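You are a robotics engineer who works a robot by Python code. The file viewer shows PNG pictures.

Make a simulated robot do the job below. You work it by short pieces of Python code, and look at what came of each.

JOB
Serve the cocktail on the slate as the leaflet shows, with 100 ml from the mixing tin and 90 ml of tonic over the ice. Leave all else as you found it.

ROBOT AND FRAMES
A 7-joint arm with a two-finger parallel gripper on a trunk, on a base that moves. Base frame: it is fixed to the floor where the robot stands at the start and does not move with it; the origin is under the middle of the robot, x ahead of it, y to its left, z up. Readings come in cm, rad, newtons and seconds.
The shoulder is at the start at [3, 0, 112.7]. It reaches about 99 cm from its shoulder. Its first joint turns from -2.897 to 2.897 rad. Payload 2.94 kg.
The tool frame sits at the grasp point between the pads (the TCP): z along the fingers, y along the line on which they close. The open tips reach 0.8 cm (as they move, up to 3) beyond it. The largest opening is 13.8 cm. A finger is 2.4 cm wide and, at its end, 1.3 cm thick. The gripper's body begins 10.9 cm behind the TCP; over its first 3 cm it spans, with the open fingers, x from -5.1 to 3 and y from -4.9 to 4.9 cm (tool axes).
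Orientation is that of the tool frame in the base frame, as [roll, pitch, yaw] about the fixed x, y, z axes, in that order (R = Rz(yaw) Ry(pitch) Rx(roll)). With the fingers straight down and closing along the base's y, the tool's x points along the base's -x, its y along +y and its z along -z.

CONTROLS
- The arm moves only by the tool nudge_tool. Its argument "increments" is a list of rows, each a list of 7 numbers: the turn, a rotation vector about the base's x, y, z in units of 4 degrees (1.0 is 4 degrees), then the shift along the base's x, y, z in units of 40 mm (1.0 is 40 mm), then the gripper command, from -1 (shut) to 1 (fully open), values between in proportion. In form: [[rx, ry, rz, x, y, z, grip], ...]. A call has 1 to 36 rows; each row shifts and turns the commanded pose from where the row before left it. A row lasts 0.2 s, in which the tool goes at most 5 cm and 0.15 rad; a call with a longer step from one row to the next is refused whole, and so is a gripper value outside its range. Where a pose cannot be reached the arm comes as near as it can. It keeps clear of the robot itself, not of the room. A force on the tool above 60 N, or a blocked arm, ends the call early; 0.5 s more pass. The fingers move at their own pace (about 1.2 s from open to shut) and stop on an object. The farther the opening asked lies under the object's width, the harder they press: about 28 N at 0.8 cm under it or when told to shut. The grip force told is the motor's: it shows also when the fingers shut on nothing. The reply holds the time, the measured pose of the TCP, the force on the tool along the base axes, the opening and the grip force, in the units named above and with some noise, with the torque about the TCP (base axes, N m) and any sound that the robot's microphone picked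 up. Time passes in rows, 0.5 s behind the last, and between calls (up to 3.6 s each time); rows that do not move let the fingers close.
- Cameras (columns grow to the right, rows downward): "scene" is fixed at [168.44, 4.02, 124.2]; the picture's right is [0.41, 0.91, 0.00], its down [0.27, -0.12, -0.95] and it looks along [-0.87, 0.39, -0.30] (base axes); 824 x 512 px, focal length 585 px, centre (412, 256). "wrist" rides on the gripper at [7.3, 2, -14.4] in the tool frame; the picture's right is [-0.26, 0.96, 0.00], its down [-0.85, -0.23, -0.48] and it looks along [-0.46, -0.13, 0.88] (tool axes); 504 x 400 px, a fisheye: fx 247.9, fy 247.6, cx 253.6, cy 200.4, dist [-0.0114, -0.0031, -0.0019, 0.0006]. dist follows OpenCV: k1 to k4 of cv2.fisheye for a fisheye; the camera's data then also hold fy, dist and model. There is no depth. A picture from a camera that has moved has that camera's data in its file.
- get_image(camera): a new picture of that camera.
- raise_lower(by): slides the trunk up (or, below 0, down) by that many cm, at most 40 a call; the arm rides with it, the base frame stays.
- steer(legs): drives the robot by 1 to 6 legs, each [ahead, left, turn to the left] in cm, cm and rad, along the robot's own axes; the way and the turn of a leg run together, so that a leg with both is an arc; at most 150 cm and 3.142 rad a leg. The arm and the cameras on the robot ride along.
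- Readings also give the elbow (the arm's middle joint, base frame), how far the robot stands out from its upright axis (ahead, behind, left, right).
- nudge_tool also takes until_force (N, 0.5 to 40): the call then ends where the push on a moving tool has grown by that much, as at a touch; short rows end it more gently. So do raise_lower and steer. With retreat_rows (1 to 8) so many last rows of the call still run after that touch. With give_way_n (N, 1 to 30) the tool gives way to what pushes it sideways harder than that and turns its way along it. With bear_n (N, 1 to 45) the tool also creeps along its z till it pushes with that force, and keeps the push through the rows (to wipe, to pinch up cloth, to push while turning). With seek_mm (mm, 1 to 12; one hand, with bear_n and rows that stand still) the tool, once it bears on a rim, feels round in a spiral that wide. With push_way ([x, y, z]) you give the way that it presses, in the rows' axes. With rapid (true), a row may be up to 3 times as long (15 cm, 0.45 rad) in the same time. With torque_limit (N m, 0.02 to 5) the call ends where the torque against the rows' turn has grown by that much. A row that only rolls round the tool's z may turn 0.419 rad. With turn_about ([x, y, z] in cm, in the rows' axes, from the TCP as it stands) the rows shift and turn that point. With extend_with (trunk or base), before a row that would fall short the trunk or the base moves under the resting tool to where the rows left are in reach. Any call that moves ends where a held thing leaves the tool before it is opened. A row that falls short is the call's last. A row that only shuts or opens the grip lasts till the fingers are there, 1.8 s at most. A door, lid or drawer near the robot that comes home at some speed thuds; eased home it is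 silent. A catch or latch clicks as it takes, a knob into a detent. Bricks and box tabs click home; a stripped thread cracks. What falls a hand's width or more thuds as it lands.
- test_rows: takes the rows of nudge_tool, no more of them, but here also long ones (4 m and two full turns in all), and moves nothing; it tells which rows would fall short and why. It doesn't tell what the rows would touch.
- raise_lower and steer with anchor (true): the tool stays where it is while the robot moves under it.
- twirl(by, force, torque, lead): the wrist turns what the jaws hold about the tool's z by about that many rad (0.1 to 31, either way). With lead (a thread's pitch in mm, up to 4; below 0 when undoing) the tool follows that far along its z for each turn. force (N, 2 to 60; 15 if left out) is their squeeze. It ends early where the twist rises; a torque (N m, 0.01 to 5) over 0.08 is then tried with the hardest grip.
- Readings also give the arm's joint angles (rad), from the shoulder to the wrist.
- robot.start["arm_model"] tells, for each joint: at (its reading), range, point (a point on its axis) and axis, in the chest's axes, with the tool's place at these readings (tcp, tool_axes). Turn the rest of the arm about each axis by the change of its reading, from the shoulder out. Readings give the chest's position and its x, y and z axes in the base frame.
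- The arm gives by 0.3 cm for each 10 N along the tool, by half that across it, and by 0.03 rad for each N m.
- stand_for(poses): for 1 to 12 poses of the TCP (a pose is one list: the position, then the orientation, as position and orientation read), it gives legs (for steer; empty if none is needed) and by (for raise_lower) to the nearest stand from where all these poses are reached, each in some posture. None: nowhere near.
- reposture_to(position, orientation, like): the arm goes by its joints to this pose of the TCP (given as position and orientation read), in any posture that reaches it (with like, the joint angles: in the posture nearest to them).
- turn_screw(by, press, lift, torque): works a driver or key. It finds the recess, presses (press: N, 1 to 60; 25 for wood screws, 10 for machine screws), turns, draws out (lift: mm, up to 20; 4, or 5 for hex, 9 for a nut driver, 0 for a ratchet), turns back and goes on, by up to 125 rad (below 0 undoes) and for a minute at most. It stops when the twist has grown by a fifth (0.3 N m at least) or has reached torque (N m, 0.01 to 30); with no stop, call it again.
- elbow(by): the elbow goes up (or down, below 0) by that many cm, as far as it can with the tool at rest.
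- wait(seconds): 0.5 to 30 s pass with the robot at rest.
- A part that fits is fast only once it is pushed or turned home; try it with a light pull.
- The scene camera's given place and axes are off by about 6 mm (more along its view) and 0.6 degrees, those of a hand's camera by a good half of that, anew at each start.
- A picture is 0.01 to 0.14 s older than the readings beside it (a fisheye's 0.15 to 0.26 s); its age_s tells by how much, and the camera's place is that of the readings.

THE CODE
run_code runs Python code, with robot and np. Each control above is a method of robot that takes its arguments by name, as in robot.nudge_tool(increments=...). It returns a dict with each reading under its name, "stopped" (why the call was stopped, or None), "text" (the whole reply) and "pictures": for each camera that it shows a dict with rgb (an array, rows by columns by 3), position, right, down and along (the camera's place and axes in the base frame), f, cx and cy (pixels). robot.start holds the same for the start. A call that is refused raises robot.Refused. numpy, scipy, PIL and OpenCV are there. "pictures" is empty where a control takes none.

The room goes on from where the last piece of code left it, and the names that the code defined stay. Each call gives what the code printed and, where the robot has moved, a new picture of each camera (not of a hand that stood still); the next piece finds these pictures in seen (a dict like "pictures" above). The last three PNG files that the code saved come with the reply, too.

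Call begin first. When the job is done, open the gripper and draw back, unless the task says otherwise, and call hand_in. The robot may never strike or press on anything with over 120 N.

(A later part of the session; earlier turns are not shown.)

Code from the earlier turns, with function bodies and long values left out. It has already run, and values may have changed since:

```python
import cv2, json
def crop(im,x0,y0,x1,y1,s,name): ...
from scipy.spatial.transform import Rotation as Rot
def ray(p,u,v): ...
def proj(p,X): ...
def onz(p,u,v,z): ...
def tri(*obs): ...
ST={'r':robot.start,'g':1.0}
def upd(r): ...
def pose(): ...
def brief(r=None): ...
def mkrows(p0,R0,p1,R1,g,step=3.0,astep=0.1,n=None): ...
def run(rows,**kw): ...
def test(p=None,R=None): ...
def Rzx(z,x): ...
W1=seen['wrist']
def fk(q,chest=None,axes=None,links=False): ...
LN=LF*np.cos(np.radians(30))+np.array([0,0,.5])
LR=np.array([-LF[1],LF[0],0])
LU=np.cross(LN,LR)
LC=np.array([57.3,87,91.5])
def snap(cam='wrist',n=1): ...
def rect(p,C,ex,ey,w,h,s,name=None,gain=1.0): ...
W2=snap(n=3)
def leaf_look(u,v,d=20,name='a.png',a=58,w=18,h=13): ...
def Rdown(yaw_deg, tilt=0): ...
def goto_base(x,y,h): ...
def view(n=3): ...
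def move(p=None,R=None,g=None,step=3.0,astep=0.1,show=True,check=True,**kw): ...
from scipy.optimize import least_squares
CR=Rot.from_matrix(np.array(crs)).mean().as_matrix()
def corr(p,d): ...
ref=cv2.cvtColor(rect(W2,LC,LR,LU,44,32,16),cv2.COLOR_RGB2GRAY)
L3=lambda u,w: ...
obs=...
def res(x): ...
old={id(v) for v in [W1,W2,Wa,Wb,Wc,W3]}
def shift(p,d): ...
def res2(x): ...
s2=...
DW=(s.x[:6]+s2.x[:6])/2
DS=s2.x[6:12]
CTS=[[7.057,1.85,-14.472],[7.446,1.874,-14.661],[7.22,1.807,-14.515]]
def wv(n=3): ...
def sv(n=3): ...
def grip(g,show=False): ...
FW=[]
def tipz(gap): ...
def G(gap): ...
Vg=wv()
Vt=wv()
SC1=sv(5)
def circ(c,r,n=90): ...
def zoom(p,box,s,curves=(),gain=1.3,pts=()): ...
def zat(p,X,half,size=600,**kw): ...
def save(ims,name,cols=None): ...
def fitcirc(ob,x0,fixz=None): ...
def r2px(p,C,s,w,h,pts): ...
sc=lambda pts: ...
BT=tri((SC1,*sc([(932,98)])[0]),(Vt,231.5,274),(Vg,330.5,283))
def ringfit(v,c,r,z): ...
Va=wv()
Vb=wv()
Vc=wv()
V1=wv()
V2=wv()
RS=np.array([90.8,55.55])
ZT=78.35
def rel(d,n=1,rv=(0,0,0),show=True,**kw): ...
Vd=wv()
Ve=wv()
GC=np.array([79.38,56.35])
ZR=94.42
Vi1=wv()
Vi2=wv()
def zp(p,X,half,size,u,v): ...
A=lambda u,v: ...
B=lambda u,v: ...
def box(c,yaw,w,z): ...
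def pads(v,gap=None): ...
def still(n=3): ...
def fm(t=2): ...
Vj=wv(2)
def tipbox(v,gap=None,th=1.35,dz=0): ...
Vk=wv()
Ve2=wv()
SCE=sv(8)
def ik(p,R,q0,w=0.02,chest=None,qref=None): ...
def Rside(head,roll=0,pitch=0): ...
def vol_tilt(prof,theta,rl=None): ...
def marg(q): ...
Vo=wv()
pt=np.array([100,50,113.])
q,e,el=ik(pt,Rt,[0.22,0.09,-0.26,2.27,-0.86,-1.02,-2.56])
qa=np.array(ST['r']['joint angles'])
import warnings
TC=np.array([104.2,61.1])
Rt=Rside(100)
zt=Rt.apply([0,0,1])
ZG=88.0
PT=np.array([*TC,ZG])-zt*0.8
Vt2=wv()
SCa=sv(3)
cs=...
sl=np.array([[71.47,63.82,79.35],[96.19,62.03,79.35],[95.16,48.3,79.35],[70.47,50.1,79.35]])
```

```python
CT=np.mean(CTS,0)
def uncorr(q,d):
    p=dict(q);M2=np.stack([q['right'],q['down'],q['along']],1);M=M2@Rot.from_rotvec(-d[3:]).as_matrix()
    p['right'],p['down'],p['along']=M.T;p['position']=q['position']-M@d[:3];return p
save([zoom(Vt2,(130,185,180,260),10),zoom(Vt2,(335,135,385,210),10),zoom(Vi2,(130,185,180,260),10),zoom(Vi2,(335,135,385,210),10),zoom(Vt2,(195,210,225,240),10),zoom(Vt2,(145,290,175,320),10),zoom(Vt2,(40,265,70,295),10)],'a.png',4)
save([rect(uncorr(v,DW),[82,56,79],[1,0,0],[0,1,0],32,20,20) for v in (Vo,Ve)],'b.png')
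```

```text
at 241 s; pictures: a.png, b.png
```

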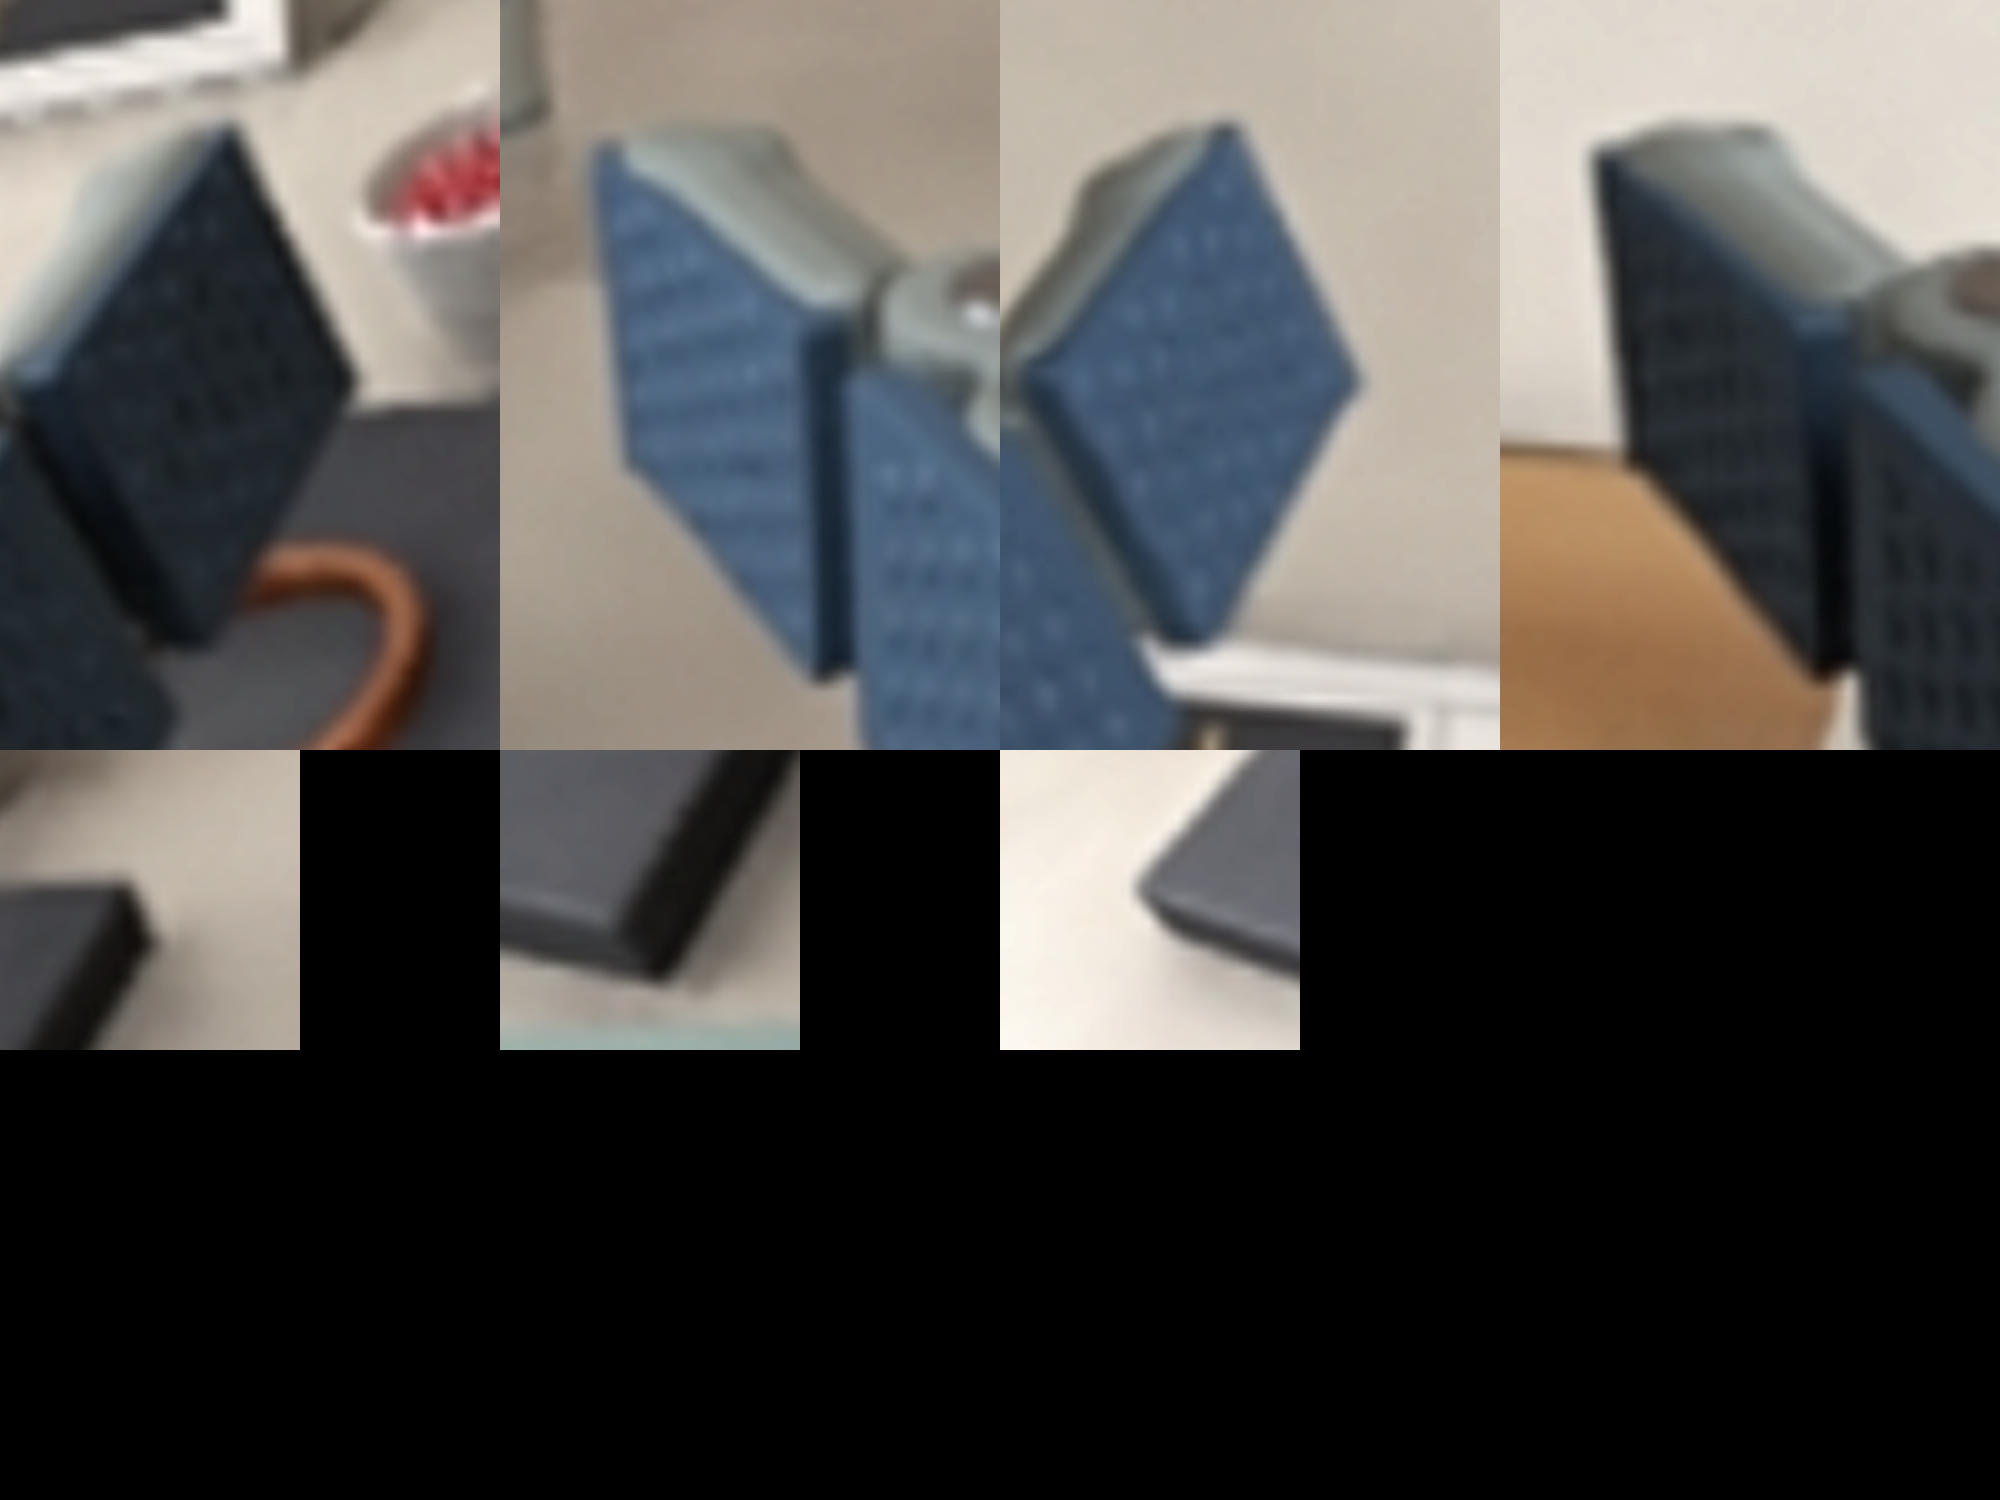

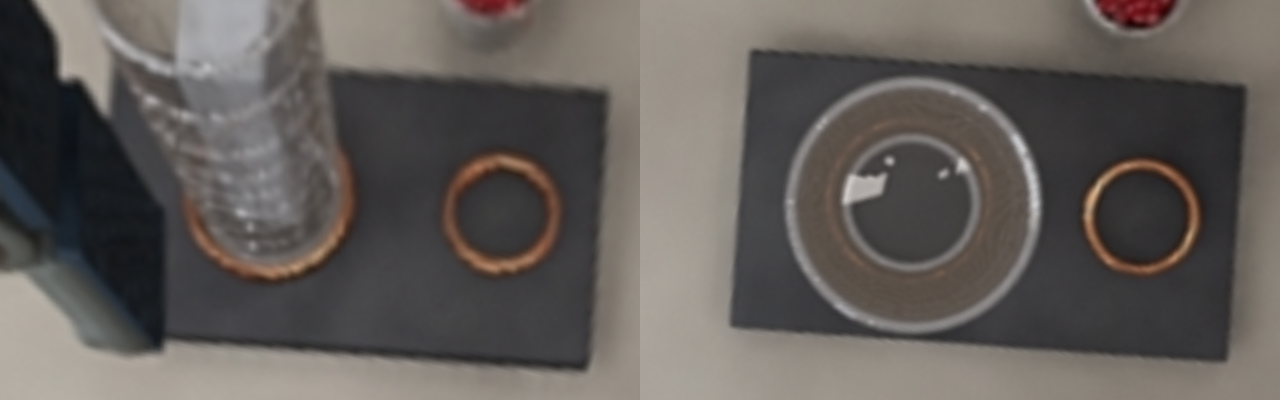

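```python
Nt2=uncorr(Vt2,DW);No=uncorr(Vo,DW);Ne=uncorr(Ve,DW)
obs2=list(obs)+[(Nt2,1,np.array([208.1,223.1]),2.),(Nt2,2,np.array([156.3,308.2]),2.),(Nt2,3,np.array([53.5,278.6]),2.)]
for v,L in ((No,[(1,608,91),(2,588,365)]),(Ne,[(0,112,50),(1,606,86),(2,587,360),(3,91,326)])):
    for j,u,w in L: obs2.append((v,j,proj(v,[66+u/20,66-w/20,79])[0],2.))
Pp=s2.x[15:].reshape(-1,3)
for v in (Nt2,No,Ne):
    g=cv2.cvtColor(rect(v,LC,LR,LU,44,32,16),cv2.COLOR_RGB2GRAY);n=0
    for o in obs:
        if o[0] is W2:
            oo,dd=ray(W2,*o[2]);X=oo+dd*((LC-oo)@LN)/(dd@LN);u=int(round(((X-LC)@LR+22)*16));w=int(round((16-(X-LC)@LU)*16))
            T=cv2.GaussianBlur(ref,(0,0),1.5)[w-24:w+25,u-24:u+25]
            m=cv2.matchTemplate(g[w-48:w+49,u-48:u+49],T,cv2.TM_CCOEFF_NORMED);_,mx,_,(a,b)=cv2.minMaxLoc(m)
            if mx>0.85 and 0<a<48 and 0<b<48: obs2.append((v,o[1],proj(v,L3(u+a-24,w+b-24))[0],1.0));n+=1
    print(n)
vl=list({id(o[0]):o[0] for o in obs2}.values());vi={id(v):i for i,v in enumerate(vl)};nv=len(vl)
grp=[1 if id(v) in old else 2 if (v is Nt2 or v is No) else 0 for v in vl]
OB=[(np.array([o[1] for o in obs2 if o[0] is v]),np.array([o[2] for o in obs2 if o[0] is v]),np.array([o[3] for o in obs2 if o[0] is v])) for v in vl]
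TV=dict(W1);TV['position']=CT;TV['right'],TV['down'],TV['along']=CR.T
CRn=Rot.from_matrix(np.array([v['tR'].inv().as_matrix()@np.stack([uncorr(v,DW)[k] for k in('right','down','along')],1) for v in FW[:1]+[Vg,Vt,Va,Vb,Vc,V1,V2,Vd,Ve,Vi1,Vi2,Vj,Vk,Vo,Vt2]])).mean().as_matrix()
TV['right'],TV['down'],TV['along']=CRn.T
puv=np.array([(153.6,197.2),(165.8,223.2),(151,249.5),(344.3,150.2),(347.7,181.3),(366.3,203.5)])
def res3(x):
    dw,ds,b1,b2,pd=x[:6],x[6:12],x[12:15],x[15:18],x[18:21];E=x[21:21+6*nv].reshape(nv,6);P=x[21+6*nv:].reshape(-1,3);r=[]
    for i,v in enumerate(vl):
        if v.get('model')=='fisheye':
            c=corr(v if grp[i]==0 else shift(v,b1 if grp[i]==1 else b2),dw+E[i])
        else: c=corr(v,ds)
        J,U,Wt=OB[i];r.append(((proj(c,P[J])-U)*Wt[:,None]).ravel())
    w,t,l=pd;PP=[[w,-6.895,t],[-w,-6.895,t],[-w,-6.895,t-l],[w,6.895,t],[-w,6.895,t],[-w,6.895,t-l]]
    r.append((proj(corr(TV,dw),PP)-puv).ravel()*1.5)
    return np.concatenate(r+[(E[:,:3]/0.05*.4).ravel(),(E[:,3:]/0.0015*.4).ravel(),dw[:3]/0.4*.4,dw[3:]/0.007*.4,ds[:3]/0.7*.4,ds[3:]/0.01*.4,[(t-0.8)/0.05*.4],b1*[.8,.8,80],b2*[.8,.8,80]])
x0=np.concatenate([s2.x[:15],np.zeros(3),[1.2,.8,3.6],np.zeros(6*nv),Pp.ravel()])
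s3=least_squares(res3,x0,loss='soft_l1',f_scale=0.5,x_scale='jac',max_nfev=25);x=s3.x
print('DW',x[:3],np.degrees(x[3:6]),'old',DW[:3],np.degrees(DW[3:]));print('DS',x[6:12],'b',x[12:18],'pad',x[18:21],np.median(abs(s3.fun)))
print(x[21+6*nv:][:12].reshape(4,3));E=x[21:21+6*nv].reshape(nv,6);print(np.c_[grp,E[:,:3],np.degrees(E[:,3:])])
n=2*len(obs2);print(s3.fun[n:n+12]/1.5)
```

```text
24
13
19
DW [0.551 0.076 0.09 ] [-0.32  -0.185 -0.273] old [ 0.473  0.143 -0.033] [-0.443 -0.27  -0.143]
DS [ 0.239  0.087 -0.443 -0.    -0.005  0.004] b [ 0.209 -0.064  0.001  0.086  0.055  0.001] pad [1.136 0.576 3.297] 0.07848904702774462
[[71.365 63.867 79.069]
 [96.171 62.119 79.041]
 [95.201 48.324 79.01 ]
 [70.402 50.093 79.039]]
[[ 0.    -0.029  0.069 -0.005 -0.118  0.012 -0.049]
 [ 0.    -0.093  0.006  0.049  0.042 -0.053  0.022]
 [ 0.    -0.017 -0.025 -0.001  0.032  0.004 -0.028]
 [ 0.    -0.058  0.064 -0.011 -0.056 -0.137 -0.008]
 [ 0.    -0.041  0.042  0.087 -0.045 -0.036 -0.034]
 [ 0.    -0.017 -0.03  -0.07   0.016 -0.014  0.035]
 [ 0.    -0.    -0.     0.     0.     0.     0.   ]
 [ 1.    -0.028  0.062  0.034 -0.179 -0.428  0.367]
 [ 1.     0.019 -0.063 -0.031  0.049  0.071  0.015]
 [ 1.    -0.027  0.014  0.033 -0.029 -0.009 -0.084]
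 [ 1.     0.038 -0.029 -0.035  0.051  0.047  0.016]
 [ 1.    -0.068 -0.05  -0.038  0.031 -0.044 -0.032]
 [ 1.     0.038  0.032  0.026 -0.067  0.154  0.013]
 [ 2.    -0.017 -0.032 -0.01   0.065 -0.06   0.06 ]
 [ 2.    -0.01   0.006 -0.014 -0.024 -0.007  0.003]
 [ 0.    -0.016  0.017 -0.041  0.008 -0.114  0.04 ]]
[-0.029  0.24   0.181 -0.586  1.051  0.41   0.282 -0.149  0.278 -0.891 -0.661  0.111]
at 241 s; pictures: none, as the robot has not moved
```

```python
DW0=DW.copy();DS0=DS.copy();DW=x[:6].copy();DS=x[6:12].copy()
def recal(v):
    q=corr(uncorr(v,DW0 if v.get('model')=='fisheye' else DS0),DW if v.get('model')=='fisheye' else DS);return q
ZT=78.0;ZS=79.02;ZR=94.08
def tool_from_cam(v):
    M=np.stack([v['right'],v['down'],v['along']],1);R=Rot.from_matrix(M@CRn.T);return np.array(v['position'])-R.apply(CT),R
def upd(r):
    ST['r']=r
    v=r['pictures'].get('wrist') if r.get('pictures') else None
    if v is None: v=robot.get_image(camera='wrist')['pictures']['wrist']
    ST['pose']=tool_from_cam(v);return r
def pose(): return ST['pose'][0].copy(),ST['pose'][1]
def wv(n=3):
    v=view(n);q=corr(v,DW);q['tp'],q['tR']=tool_from_cam(v);q['gap']=ST['r']['finger_gap'];return q
upd(robot.wait(seconds=0.5));print(pose()[0],ST['r']['position'],np.degrees((pose()[1]*Rt.inv()).as_rotvec()))
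a=recal(Vt);b=recal(Vg);c=recal(SC1);d=recal(Vt2)
TN=fitcirc([(a,r2px(Vt,[104,61,95],40,14,14,[(285,85),(473,273),(285,462),(97,273),(418,141),(152,405)])),(c,sc([(76,103),(400,127),(220,62),(250,170)]))],[104,61,95,4.6])
BT=tri((c,*sc([(932,98)])[0]),(a,231.5,274),(b,330.5,283),(d,100+627/3,20+118/3));print(BT)
TC=TN[:2]+[0.09,0.05];PT=np.array([*TC,88.0])-zt*0.8
F0=fm(30)
move(PT,Rt,g=G(11),step=1.2)
Vt3=wv()
save([zoom(Vt3,(100,0,420,330),3,[circ([*TC,TN[2]],4.62),circ([*TC,ZT],3.15)]+pads(Vt3))],'a.png')
```

```text
[106.341  51.519  87.808] [106.16, 51.42, 87.81] [-0.025 -0.096 -0.188]
[104.035  61.123  95.072   4.659] rms 0.45155829192877295
(array([113.055,  79.133,  95.671]), [0.22, 0.31, 0.12, 0.11])
mean F [-0.04, 0.02, -0.04] gap 13.8 gf 0.0 pos [106.16, 51.42, 87.81]
t 273.9 pos [103.86, 60.43, 87.92] ori [-2.499, -1.567, 1.103] F [0.2, 0.3, 0.1] T [0.0, -0.02, 0.02] gap 10.99 gf 0.2 stopped None
   q [0.267, 0.848, -0.209, 1.923, -0.635, -1.349, -2.789] elbow [97.34, 21.25, 118.93] base [87.71, -9.61, 1.529] chest [87.58, -9.47, 97.73]
   >> joints allow a turn about the tool's z of: [6.283, -1.571]
at 274 s; pictures: scene, wrist, a.png
```

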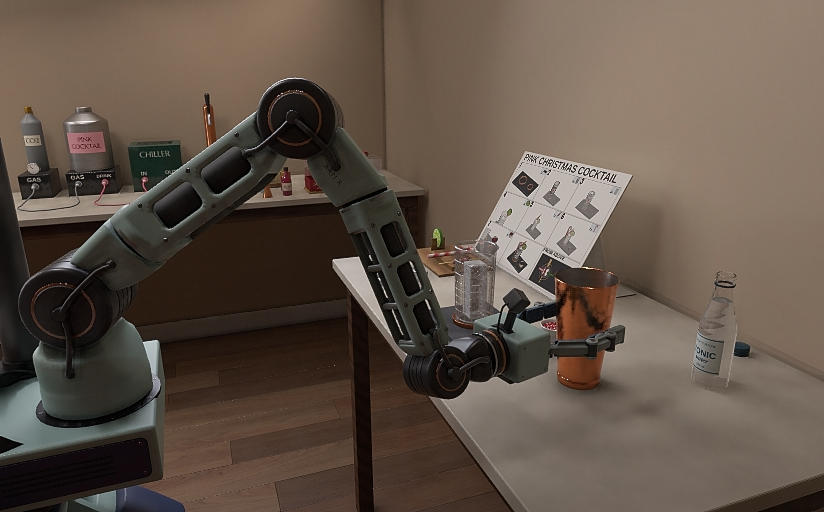

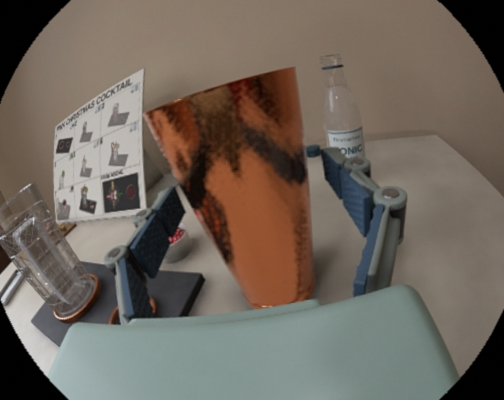

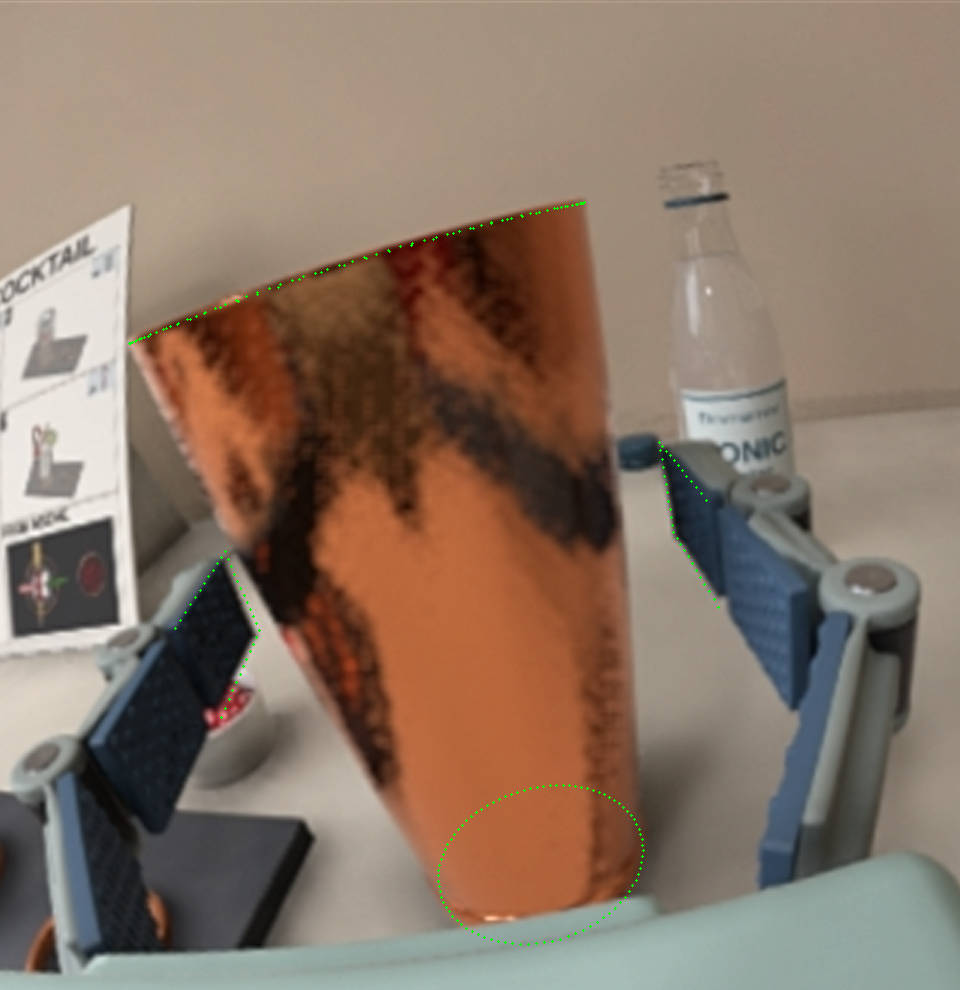

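```python
def brief(r=None):
    r=r or ST['r']
    print('t',r['time'],'pos',pose()[0].round(2),'F',r['ft_force'],'T',r['torque'],'gap',r['finger_gap'],'gf',r['gripper_force'],'stopped',r['stopped'],'q',r['joint angles'])
    known=('time','position','orientation','ft_force','torque','finger_gap','gripper_force','joint angles','elbow','trunk travel','robot x','stands out','chest ','joints allow','stopped in')
    for l in r['text'].split('\n'):
        if l.strip() and not l.startswith(known): print('   >>',l)
print(pose()[0],PT)
move(PT,Rt)
grip(G(8.9));r=grip(G(7.1));print(r['finger_gap'],r['gripper_force']);fm(1)
r=still(1);print(r['finger_gap'],r['gripper_force']);r=still(5);print(r['finger_gap'],r['gripper_force'])
Vu=wv(2);PT0,RT0=pose()
rel([0,0,0.7],4);fm(2)
Vv=wv(2)
save([zoom(Vu,(120,40,400,320),3),zoom(Vv,(120,40,400,320),3)],'a.png')
```

```text
[104.146  60.657  88.093] [104.264  60.385  88.   ]
t 275.0 pos [104.24  60.47  88.13] F [-0.6, 0.2, 0.5] T [0.0, -0.01, 0.04] gap 10.99 gf 0.1 stopped None q [0.288, 0.841, -0.19, 1.93, -0.646, -1.346, -2.8]
8.2 27.3
mean F [-0.1, -0.41, -0.1] gap 8.2 gf 26.9 pos [104.03, 60.21, 88.05]
8.2 27.3
8.2 26.7
t 280.4 pos [104.3   60.43  88.86] F [0.5, -0.9, -3.5] T [-0.03, -0.01, 0.04] gap 8.2 gf 27.1 stopped None q [0.284, 0.822, -0.194, 1.937, -0.649, -1.335, -2.791]
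mean F [-0.07, -0.14, -3.27] gap 8.2 gf 27.1 pos [104.02, 60.12, 88.77]
at 283 s; pictures: scene, wrist, a.png
```

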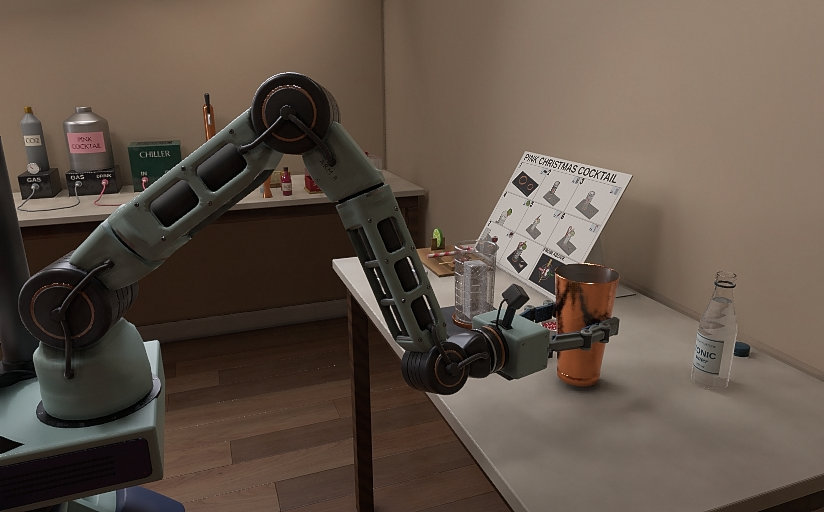

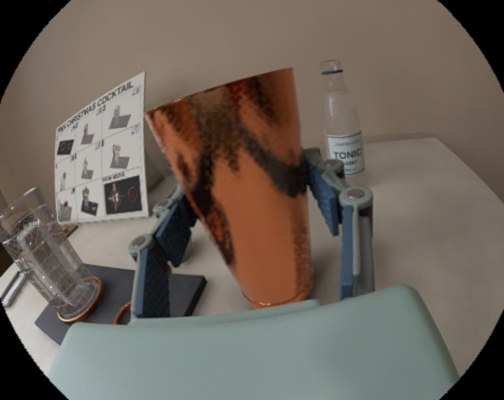

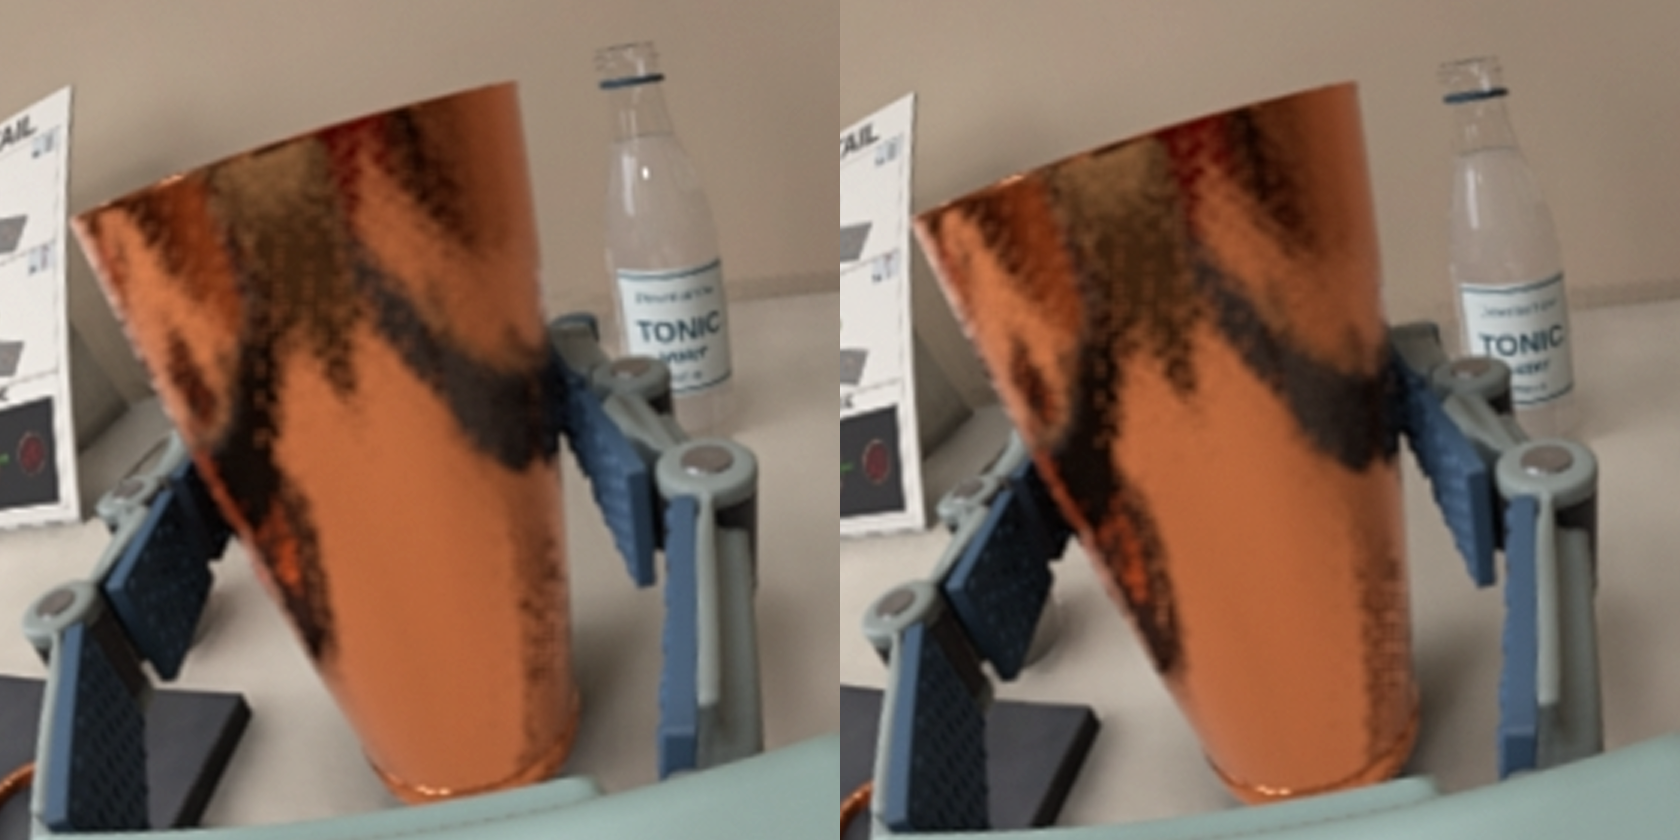

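```python
a=recal(Ve2);c=recal(SCE)
GC=np.array([79.36,56.38])
TINC=RT0.inv().apply(np.array([*TC,TN[2]])-PT0);print(TINC)
LIP=TINC+[0,4.62,0];HD=120;PD=np.array([np.cos(np.radians(HD-90)),np.sin(np.radians(HD-90)),0])
def pour_pose(th,lip,off,dz):
    R=Rside(HD,th);L=np.array([*GC,ZR])+[0.09,0.05,0]-PD*off+[0,0,dz];return L-R.apply(lip),R
def tin_pose(th): return pour_pose(th,LIP,np.interp(th,[0,45,62,68],[8,4.5,2.1,1.7]),np.interp(th,[0,45,62,68,76],[9,4.5,2.3,1.7,1.3]))
t=np.linspace(0,2*np.pi,60)
tinpts=np.vstack([np.c_[np.full(60,TINC[0]-h),TINC[1]+(4.66-1.5*h/17.05)*np.cos(t),TINC[2]+(4.66-1.5*h/17.05)*np.sin(t)] for h in np.linspace(0,17.05,40)])
fing=np.array([[x,y,z] for x in(-1.4,1.4) for y in (4.1,6.3) for z in np.linspace(-6,2.8,10)])
glpts=np.vstack([circ([*GC,z],3.83) for z in np.linspace(80,ZR,20)])
from scipy.spatial import cKDTree
gt=cKDTree(glpts)
for th in (0,20,35,45,55,62,68,72,76,82):
    p,R=tin_pose(th);W=R.apply(tinpts)+p;print(th,p.round(1),'tin',gt.query(W)[0].min().round(2),'finger',gt.query(R.apply(fing)+p)[0].min().round(2),'low',W[:,2].min().round(1))
p,R=pose()
move(p+[0,-1,6],R,step=1.0,show=False)
move([103,56,107],R,step=1.5,show=False)
move([86,48,107],Rside(112),step=1.5,show=False)
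p0,Ra=tin_pose(0)
move([p0[0],p0[1],107],Ra,step=1.5,show=False)
move(p0,Ra,step=1.2)
WT0=np.mean([fm(30) for i in range(3)],0);print(WT0)
```

```text
[ 6.947 -0.003  0.7  ]
0 [68.9 49.5 96.1] tin 4.8 finger 2.48 low 86.0
20 [68.4 49.2 96.1] tin 5.2 finger 3.08 low 85.6
35 [68.5 49.3 96.5] tin 4.53 finger 3.15 low 86.5
45 [68.8 49.5 96.9] tin 3.78 finger 3.31 low 87.6
55 [69.9 50.1 97.1] tin 2.32 finger 2.74 low 88.7
62 [70.8 50.6 97.2] tin 1.36 finger 2.3 low 89.7
68 [71.3 50.9 97.5] tin 0.93 finger 2.3 low 90.7
72 [71.4 51.  97.8] tin 0.93 finger 2.55 low 91.7
76 [71.5 51.  98.2] tin 0.92 finger 2.75 low 92.7
82 [71.8 51.2 99. ] tin 1.15 finger 3.05 low 94.5
t 295.3 pos [68.88 49.34 95.97] F [-0.7, 0.2, -3.8] T [-0.01, -0.03, -0.04] gap 8.2 gf 26.8 stopped None q [-0.279, 0.464, -0.073, 2.388, -0.367, -1.312, -3.014]
mean F [0.0, -0.03, -3.41] gap 8.2 gf 27.8 pos [68.65, 49.13, 95.9]
mean F [-0.01, 0.05, -3.34] gap 8.2 gf 26.7 pos [68.65, 49.13, 95.9]
mean F [0.02, 0.02, -3.41] gap 8.2 gf 26.4 pos [68.65, 49.13, 95.9]
[ 0.003  0.013 -3.387]
at 385 s; pictures: scene, wrist
```

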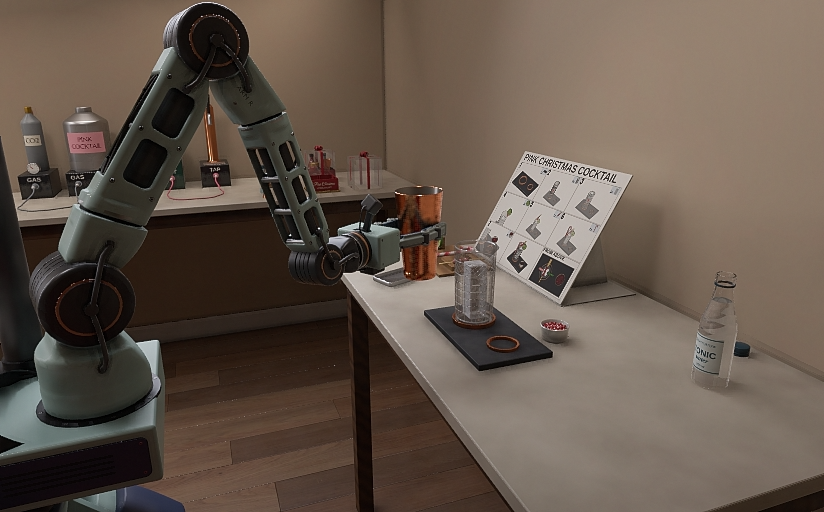

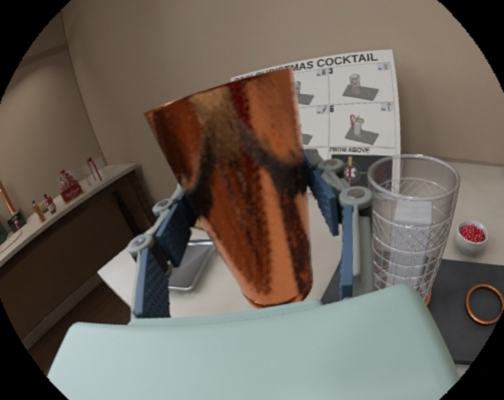

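```python
def path(poses,**kw):
    p0,R0_=pose();rows=[]
    for p,R in poses:
        rows+=mkrows(p0,R0_,p,R,ST['g'],3.0,0.12);p0,R0_=np.array(p),R
    if len(rows)<=36:
        t=robot.test_rows(increments=[[float(x) for x in row] for row in rows])['text']
        if not t.startswith('every row is in reach'): raise RuntimeError(t)
    return run(rows,**kw)
def tilt(): return np.degrees(np.arccos(pose()[1].apply([1,0,0])[2]))
def look(name='a.png',cs=()):
    v=wv(2);s_=sv(3)
    save([zoom(v,(230,20,504,330),2.6,cs),zoom(s_,(400,185,530,340),5.2,cs)],name);return v,s_
path([tin_pose(th) for th in np.linspace(2,44,22)]);print(tilt())
path([tin_pose(th) for th in np.linspace(45,62,18)]);print(tilt());brief()
p,R=pose();rim=R.apply(tinpts[:60])+p
v,s_=look(cs=[rim,circ([GC[0]+.09,GC[1]+.05,ZR],3.83)])
```

```text
44.41316674874786
61.71960752849353
t 394.1 pos [70.7  50.42 97.08] F [-0.1, -0.7, -3.5] T [0.02, -0.09, 0.01] gap 8.2 gf 26.6 stopped None q [-0.052, 0.438, 0.101, 2.358, -0.454, -1.234, -1.953]
at 395 s; pictures: scene, wrist, a.png
```

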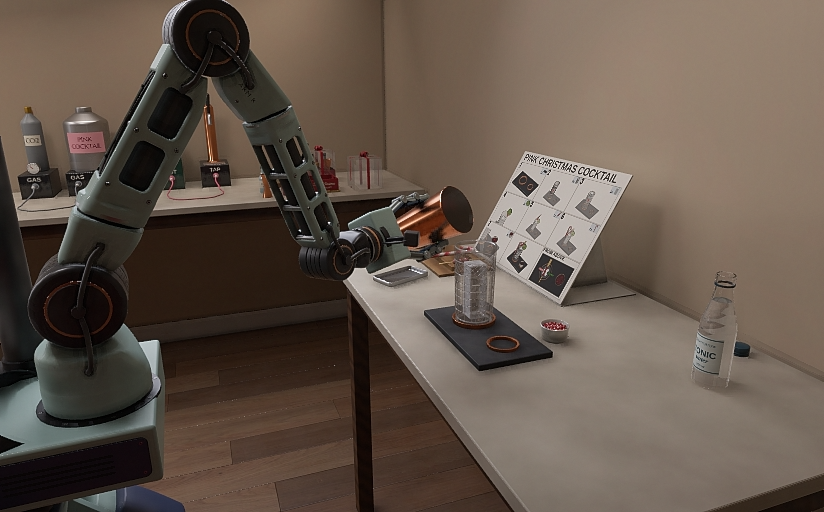

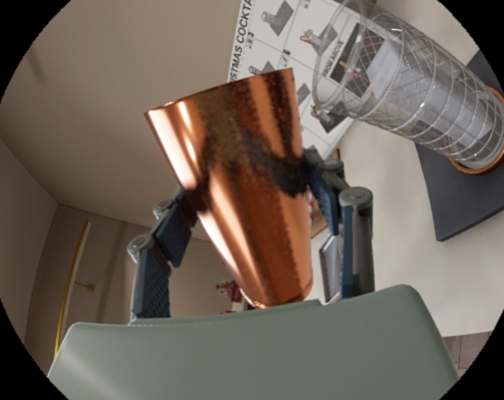

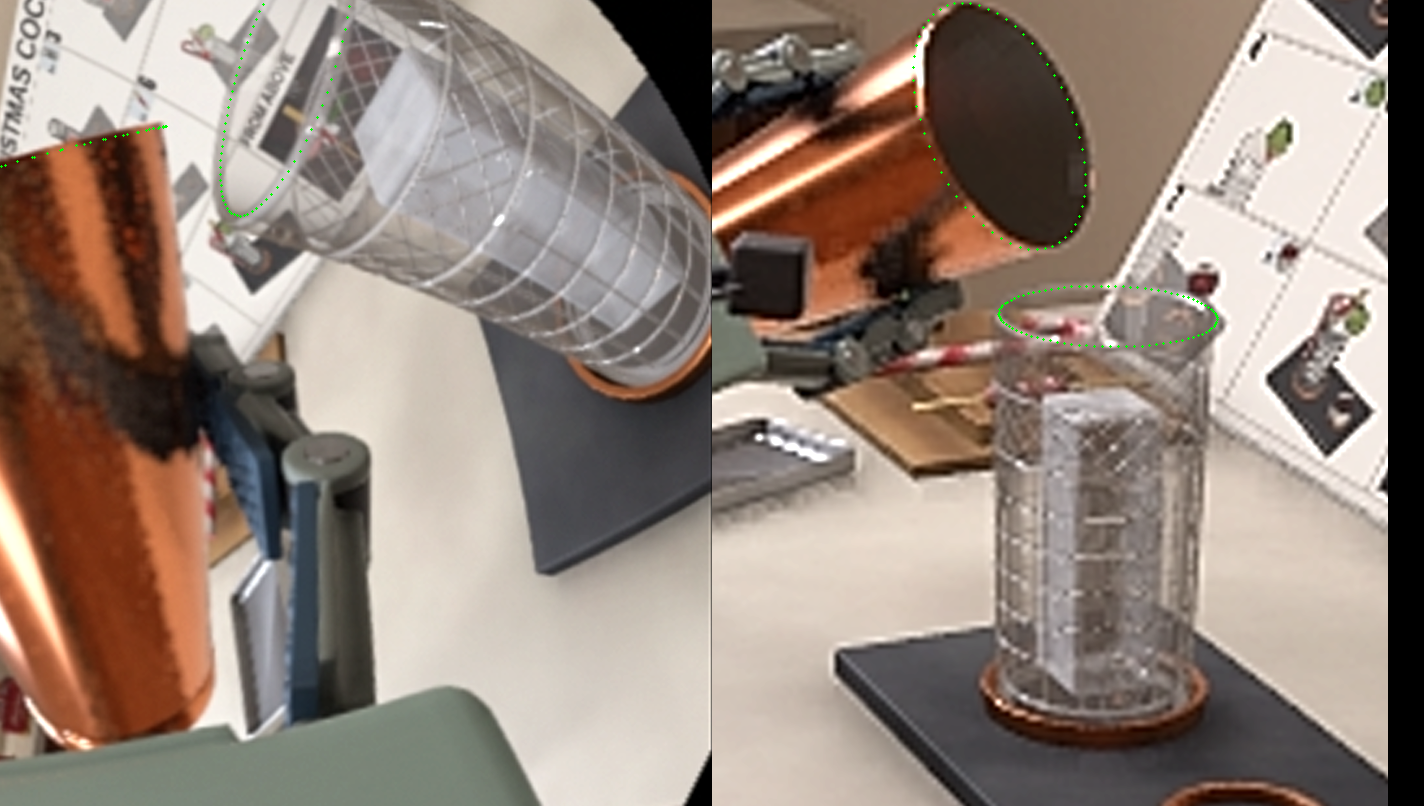

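```python
def tin_pose(th): return pour_pose(th,LIP,np.interp(th,[0,45,62,68],[8,4.5,2.1,1.2]),np.interp(th,[0,45,62,68,76],[9,4.5,2.3,1.8,1.3]))
def tilt_to(fn,th,rate=0.5,**kw):
    t0=tilt();n=int(max(1,np.ceil(abs(th-t0)/rate)))
    return path([fn(t) for t in np.linspace(t0,th,n+1)[1:]],**kw)
def red(s_):
    a=s_['rgb'][250:322,457:492].astype(int);return int(((a[...,0]-a[...,1])>35).sum())
ims=[];r0=red(s_);print(r0)
for th in (66,68,70,71,72):
    tilt_to(tin_pose,th,0.4);upd(robot.wait(seconds=1));s_=sv(2);print(th,tilt(),red(s_))
    ims.append(zoom(s_,(430,185,510,335),4.5))
    if red(s_)>r0+25: break
save(ims,'b.png');v,s_=look()
```

```text
4
66 66.18856574892598 5
68 68.08648264352637 3
70 69.87906043186813 5
71 70.75243531567845 3
72 72.39813474516765 3
at 408 s; pictures: scene, wrist, b.png, a.png
```

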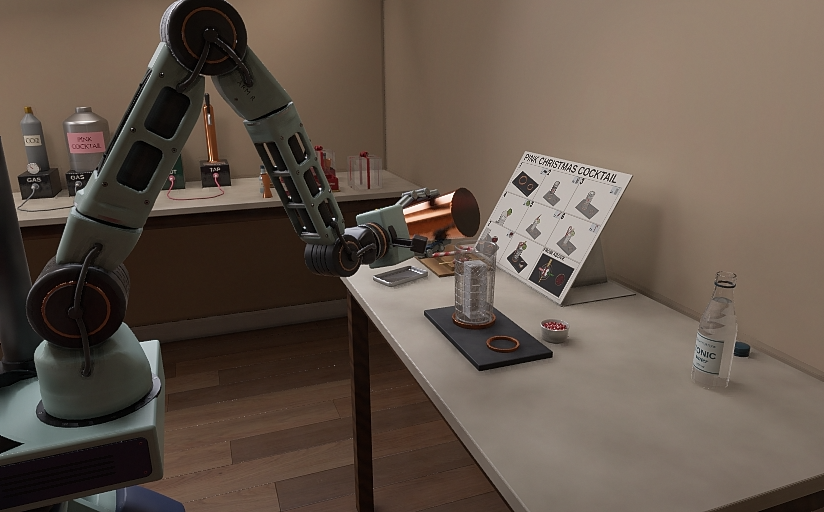

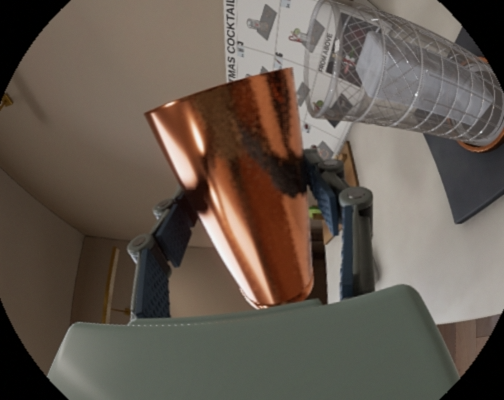

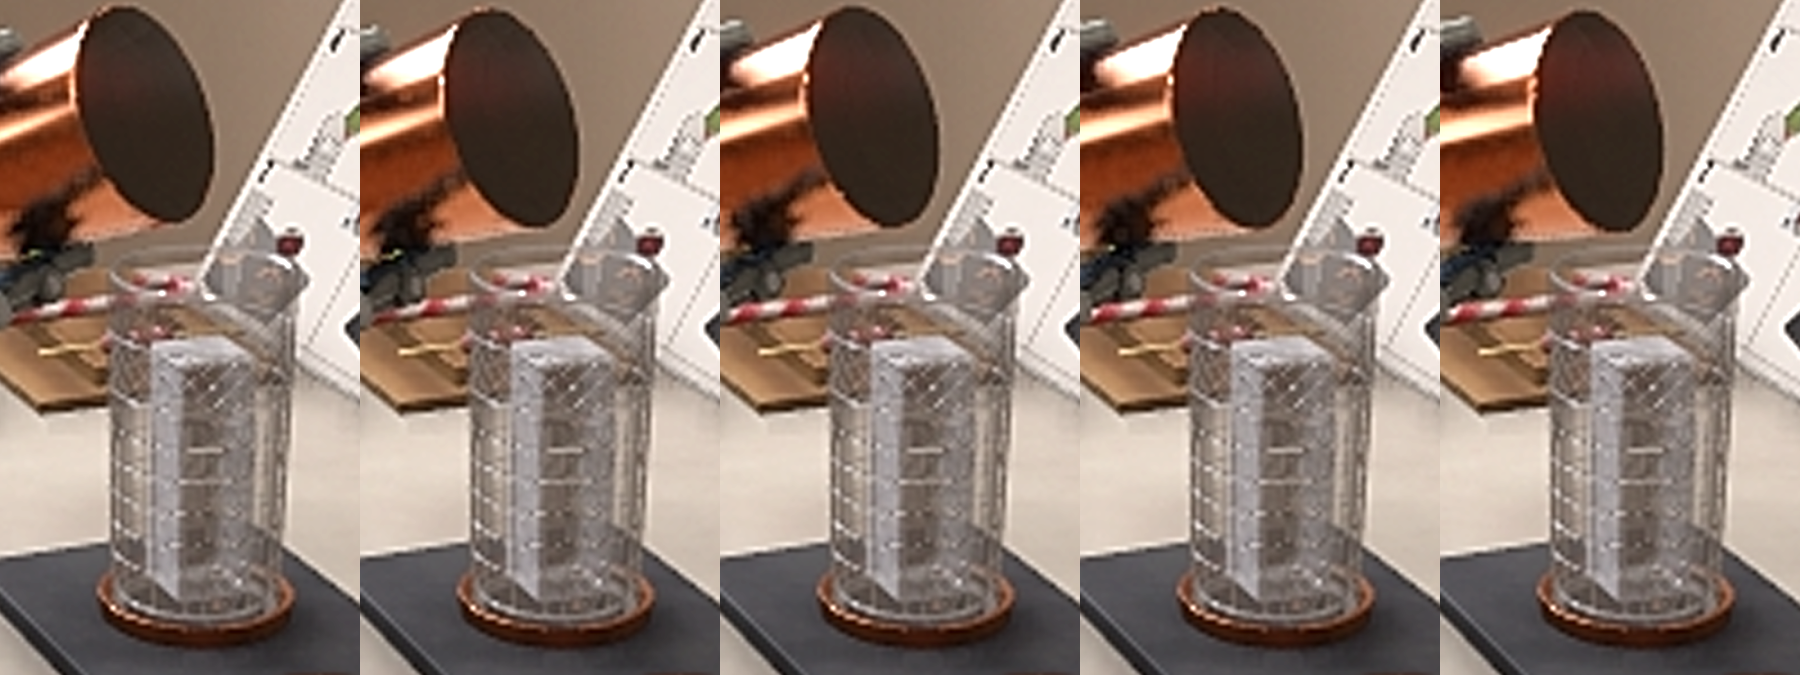

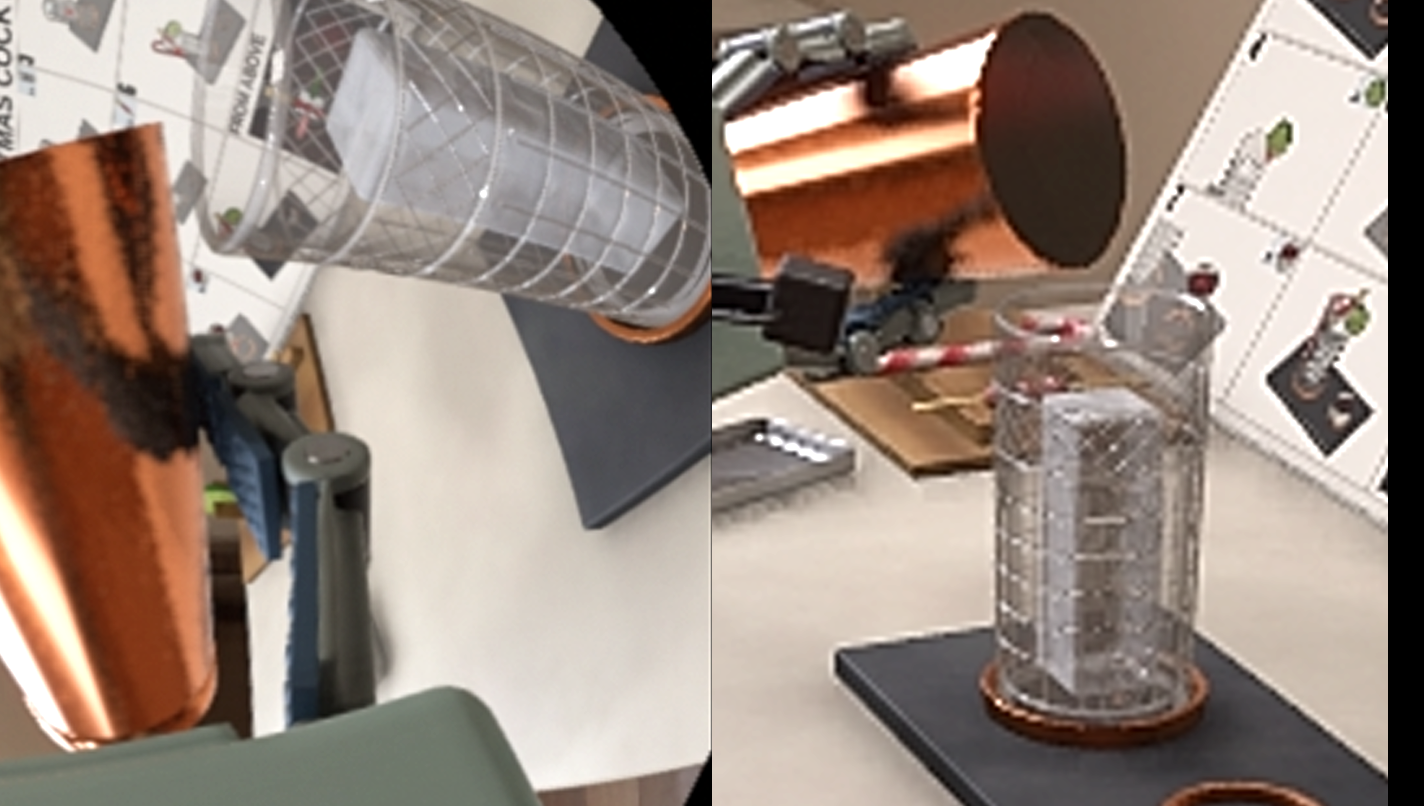

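```python
WT1=np.mean([fm(30) for i in range(2)],0)
ims=[];imw=[]
for th in (73.5,74.5,75.5,76.3):
    r=tilt_to(tin_pose,th,0.3);s1=sv(1);w1=snap('wrist',1);upd(robot.wait(seconds=2));s_=sv(2);print(th,tilt(),red(s_),ST['r']['mean force'])
    ims.append(zoom(s1,(430,185,510,335),4.5));imw.append(zoom(w1,(270,0,504,160),3))
    if red(s_)>r0+150: break
save(ims,'b.png');save(imw,'c.png',2);v,s_=look()
```

```text
mean F [-0.01, -0.04, -3.35] gap 8.2 gf 27.0 pos [71.51, 51.29, 97.99]
mean F [-0.06, 0.04, -3.34] gap 8.2 gf 27.2 pos [71.51, 51.29, 97.99]
73.5 73.12581995110921 4 [0.01, 0.14, -3.26]
74.5 74.91455959245025 4 [0.1, -0.03, -3.35]
75.5 75.49016885813624 110 [0.17, 0.13, -3.23]
76.3 76.2781797918641 284 [0.1, -0.22, -3.25]
at 487 s; pictures: scene, wrist, b.png, c.png, a.png
```

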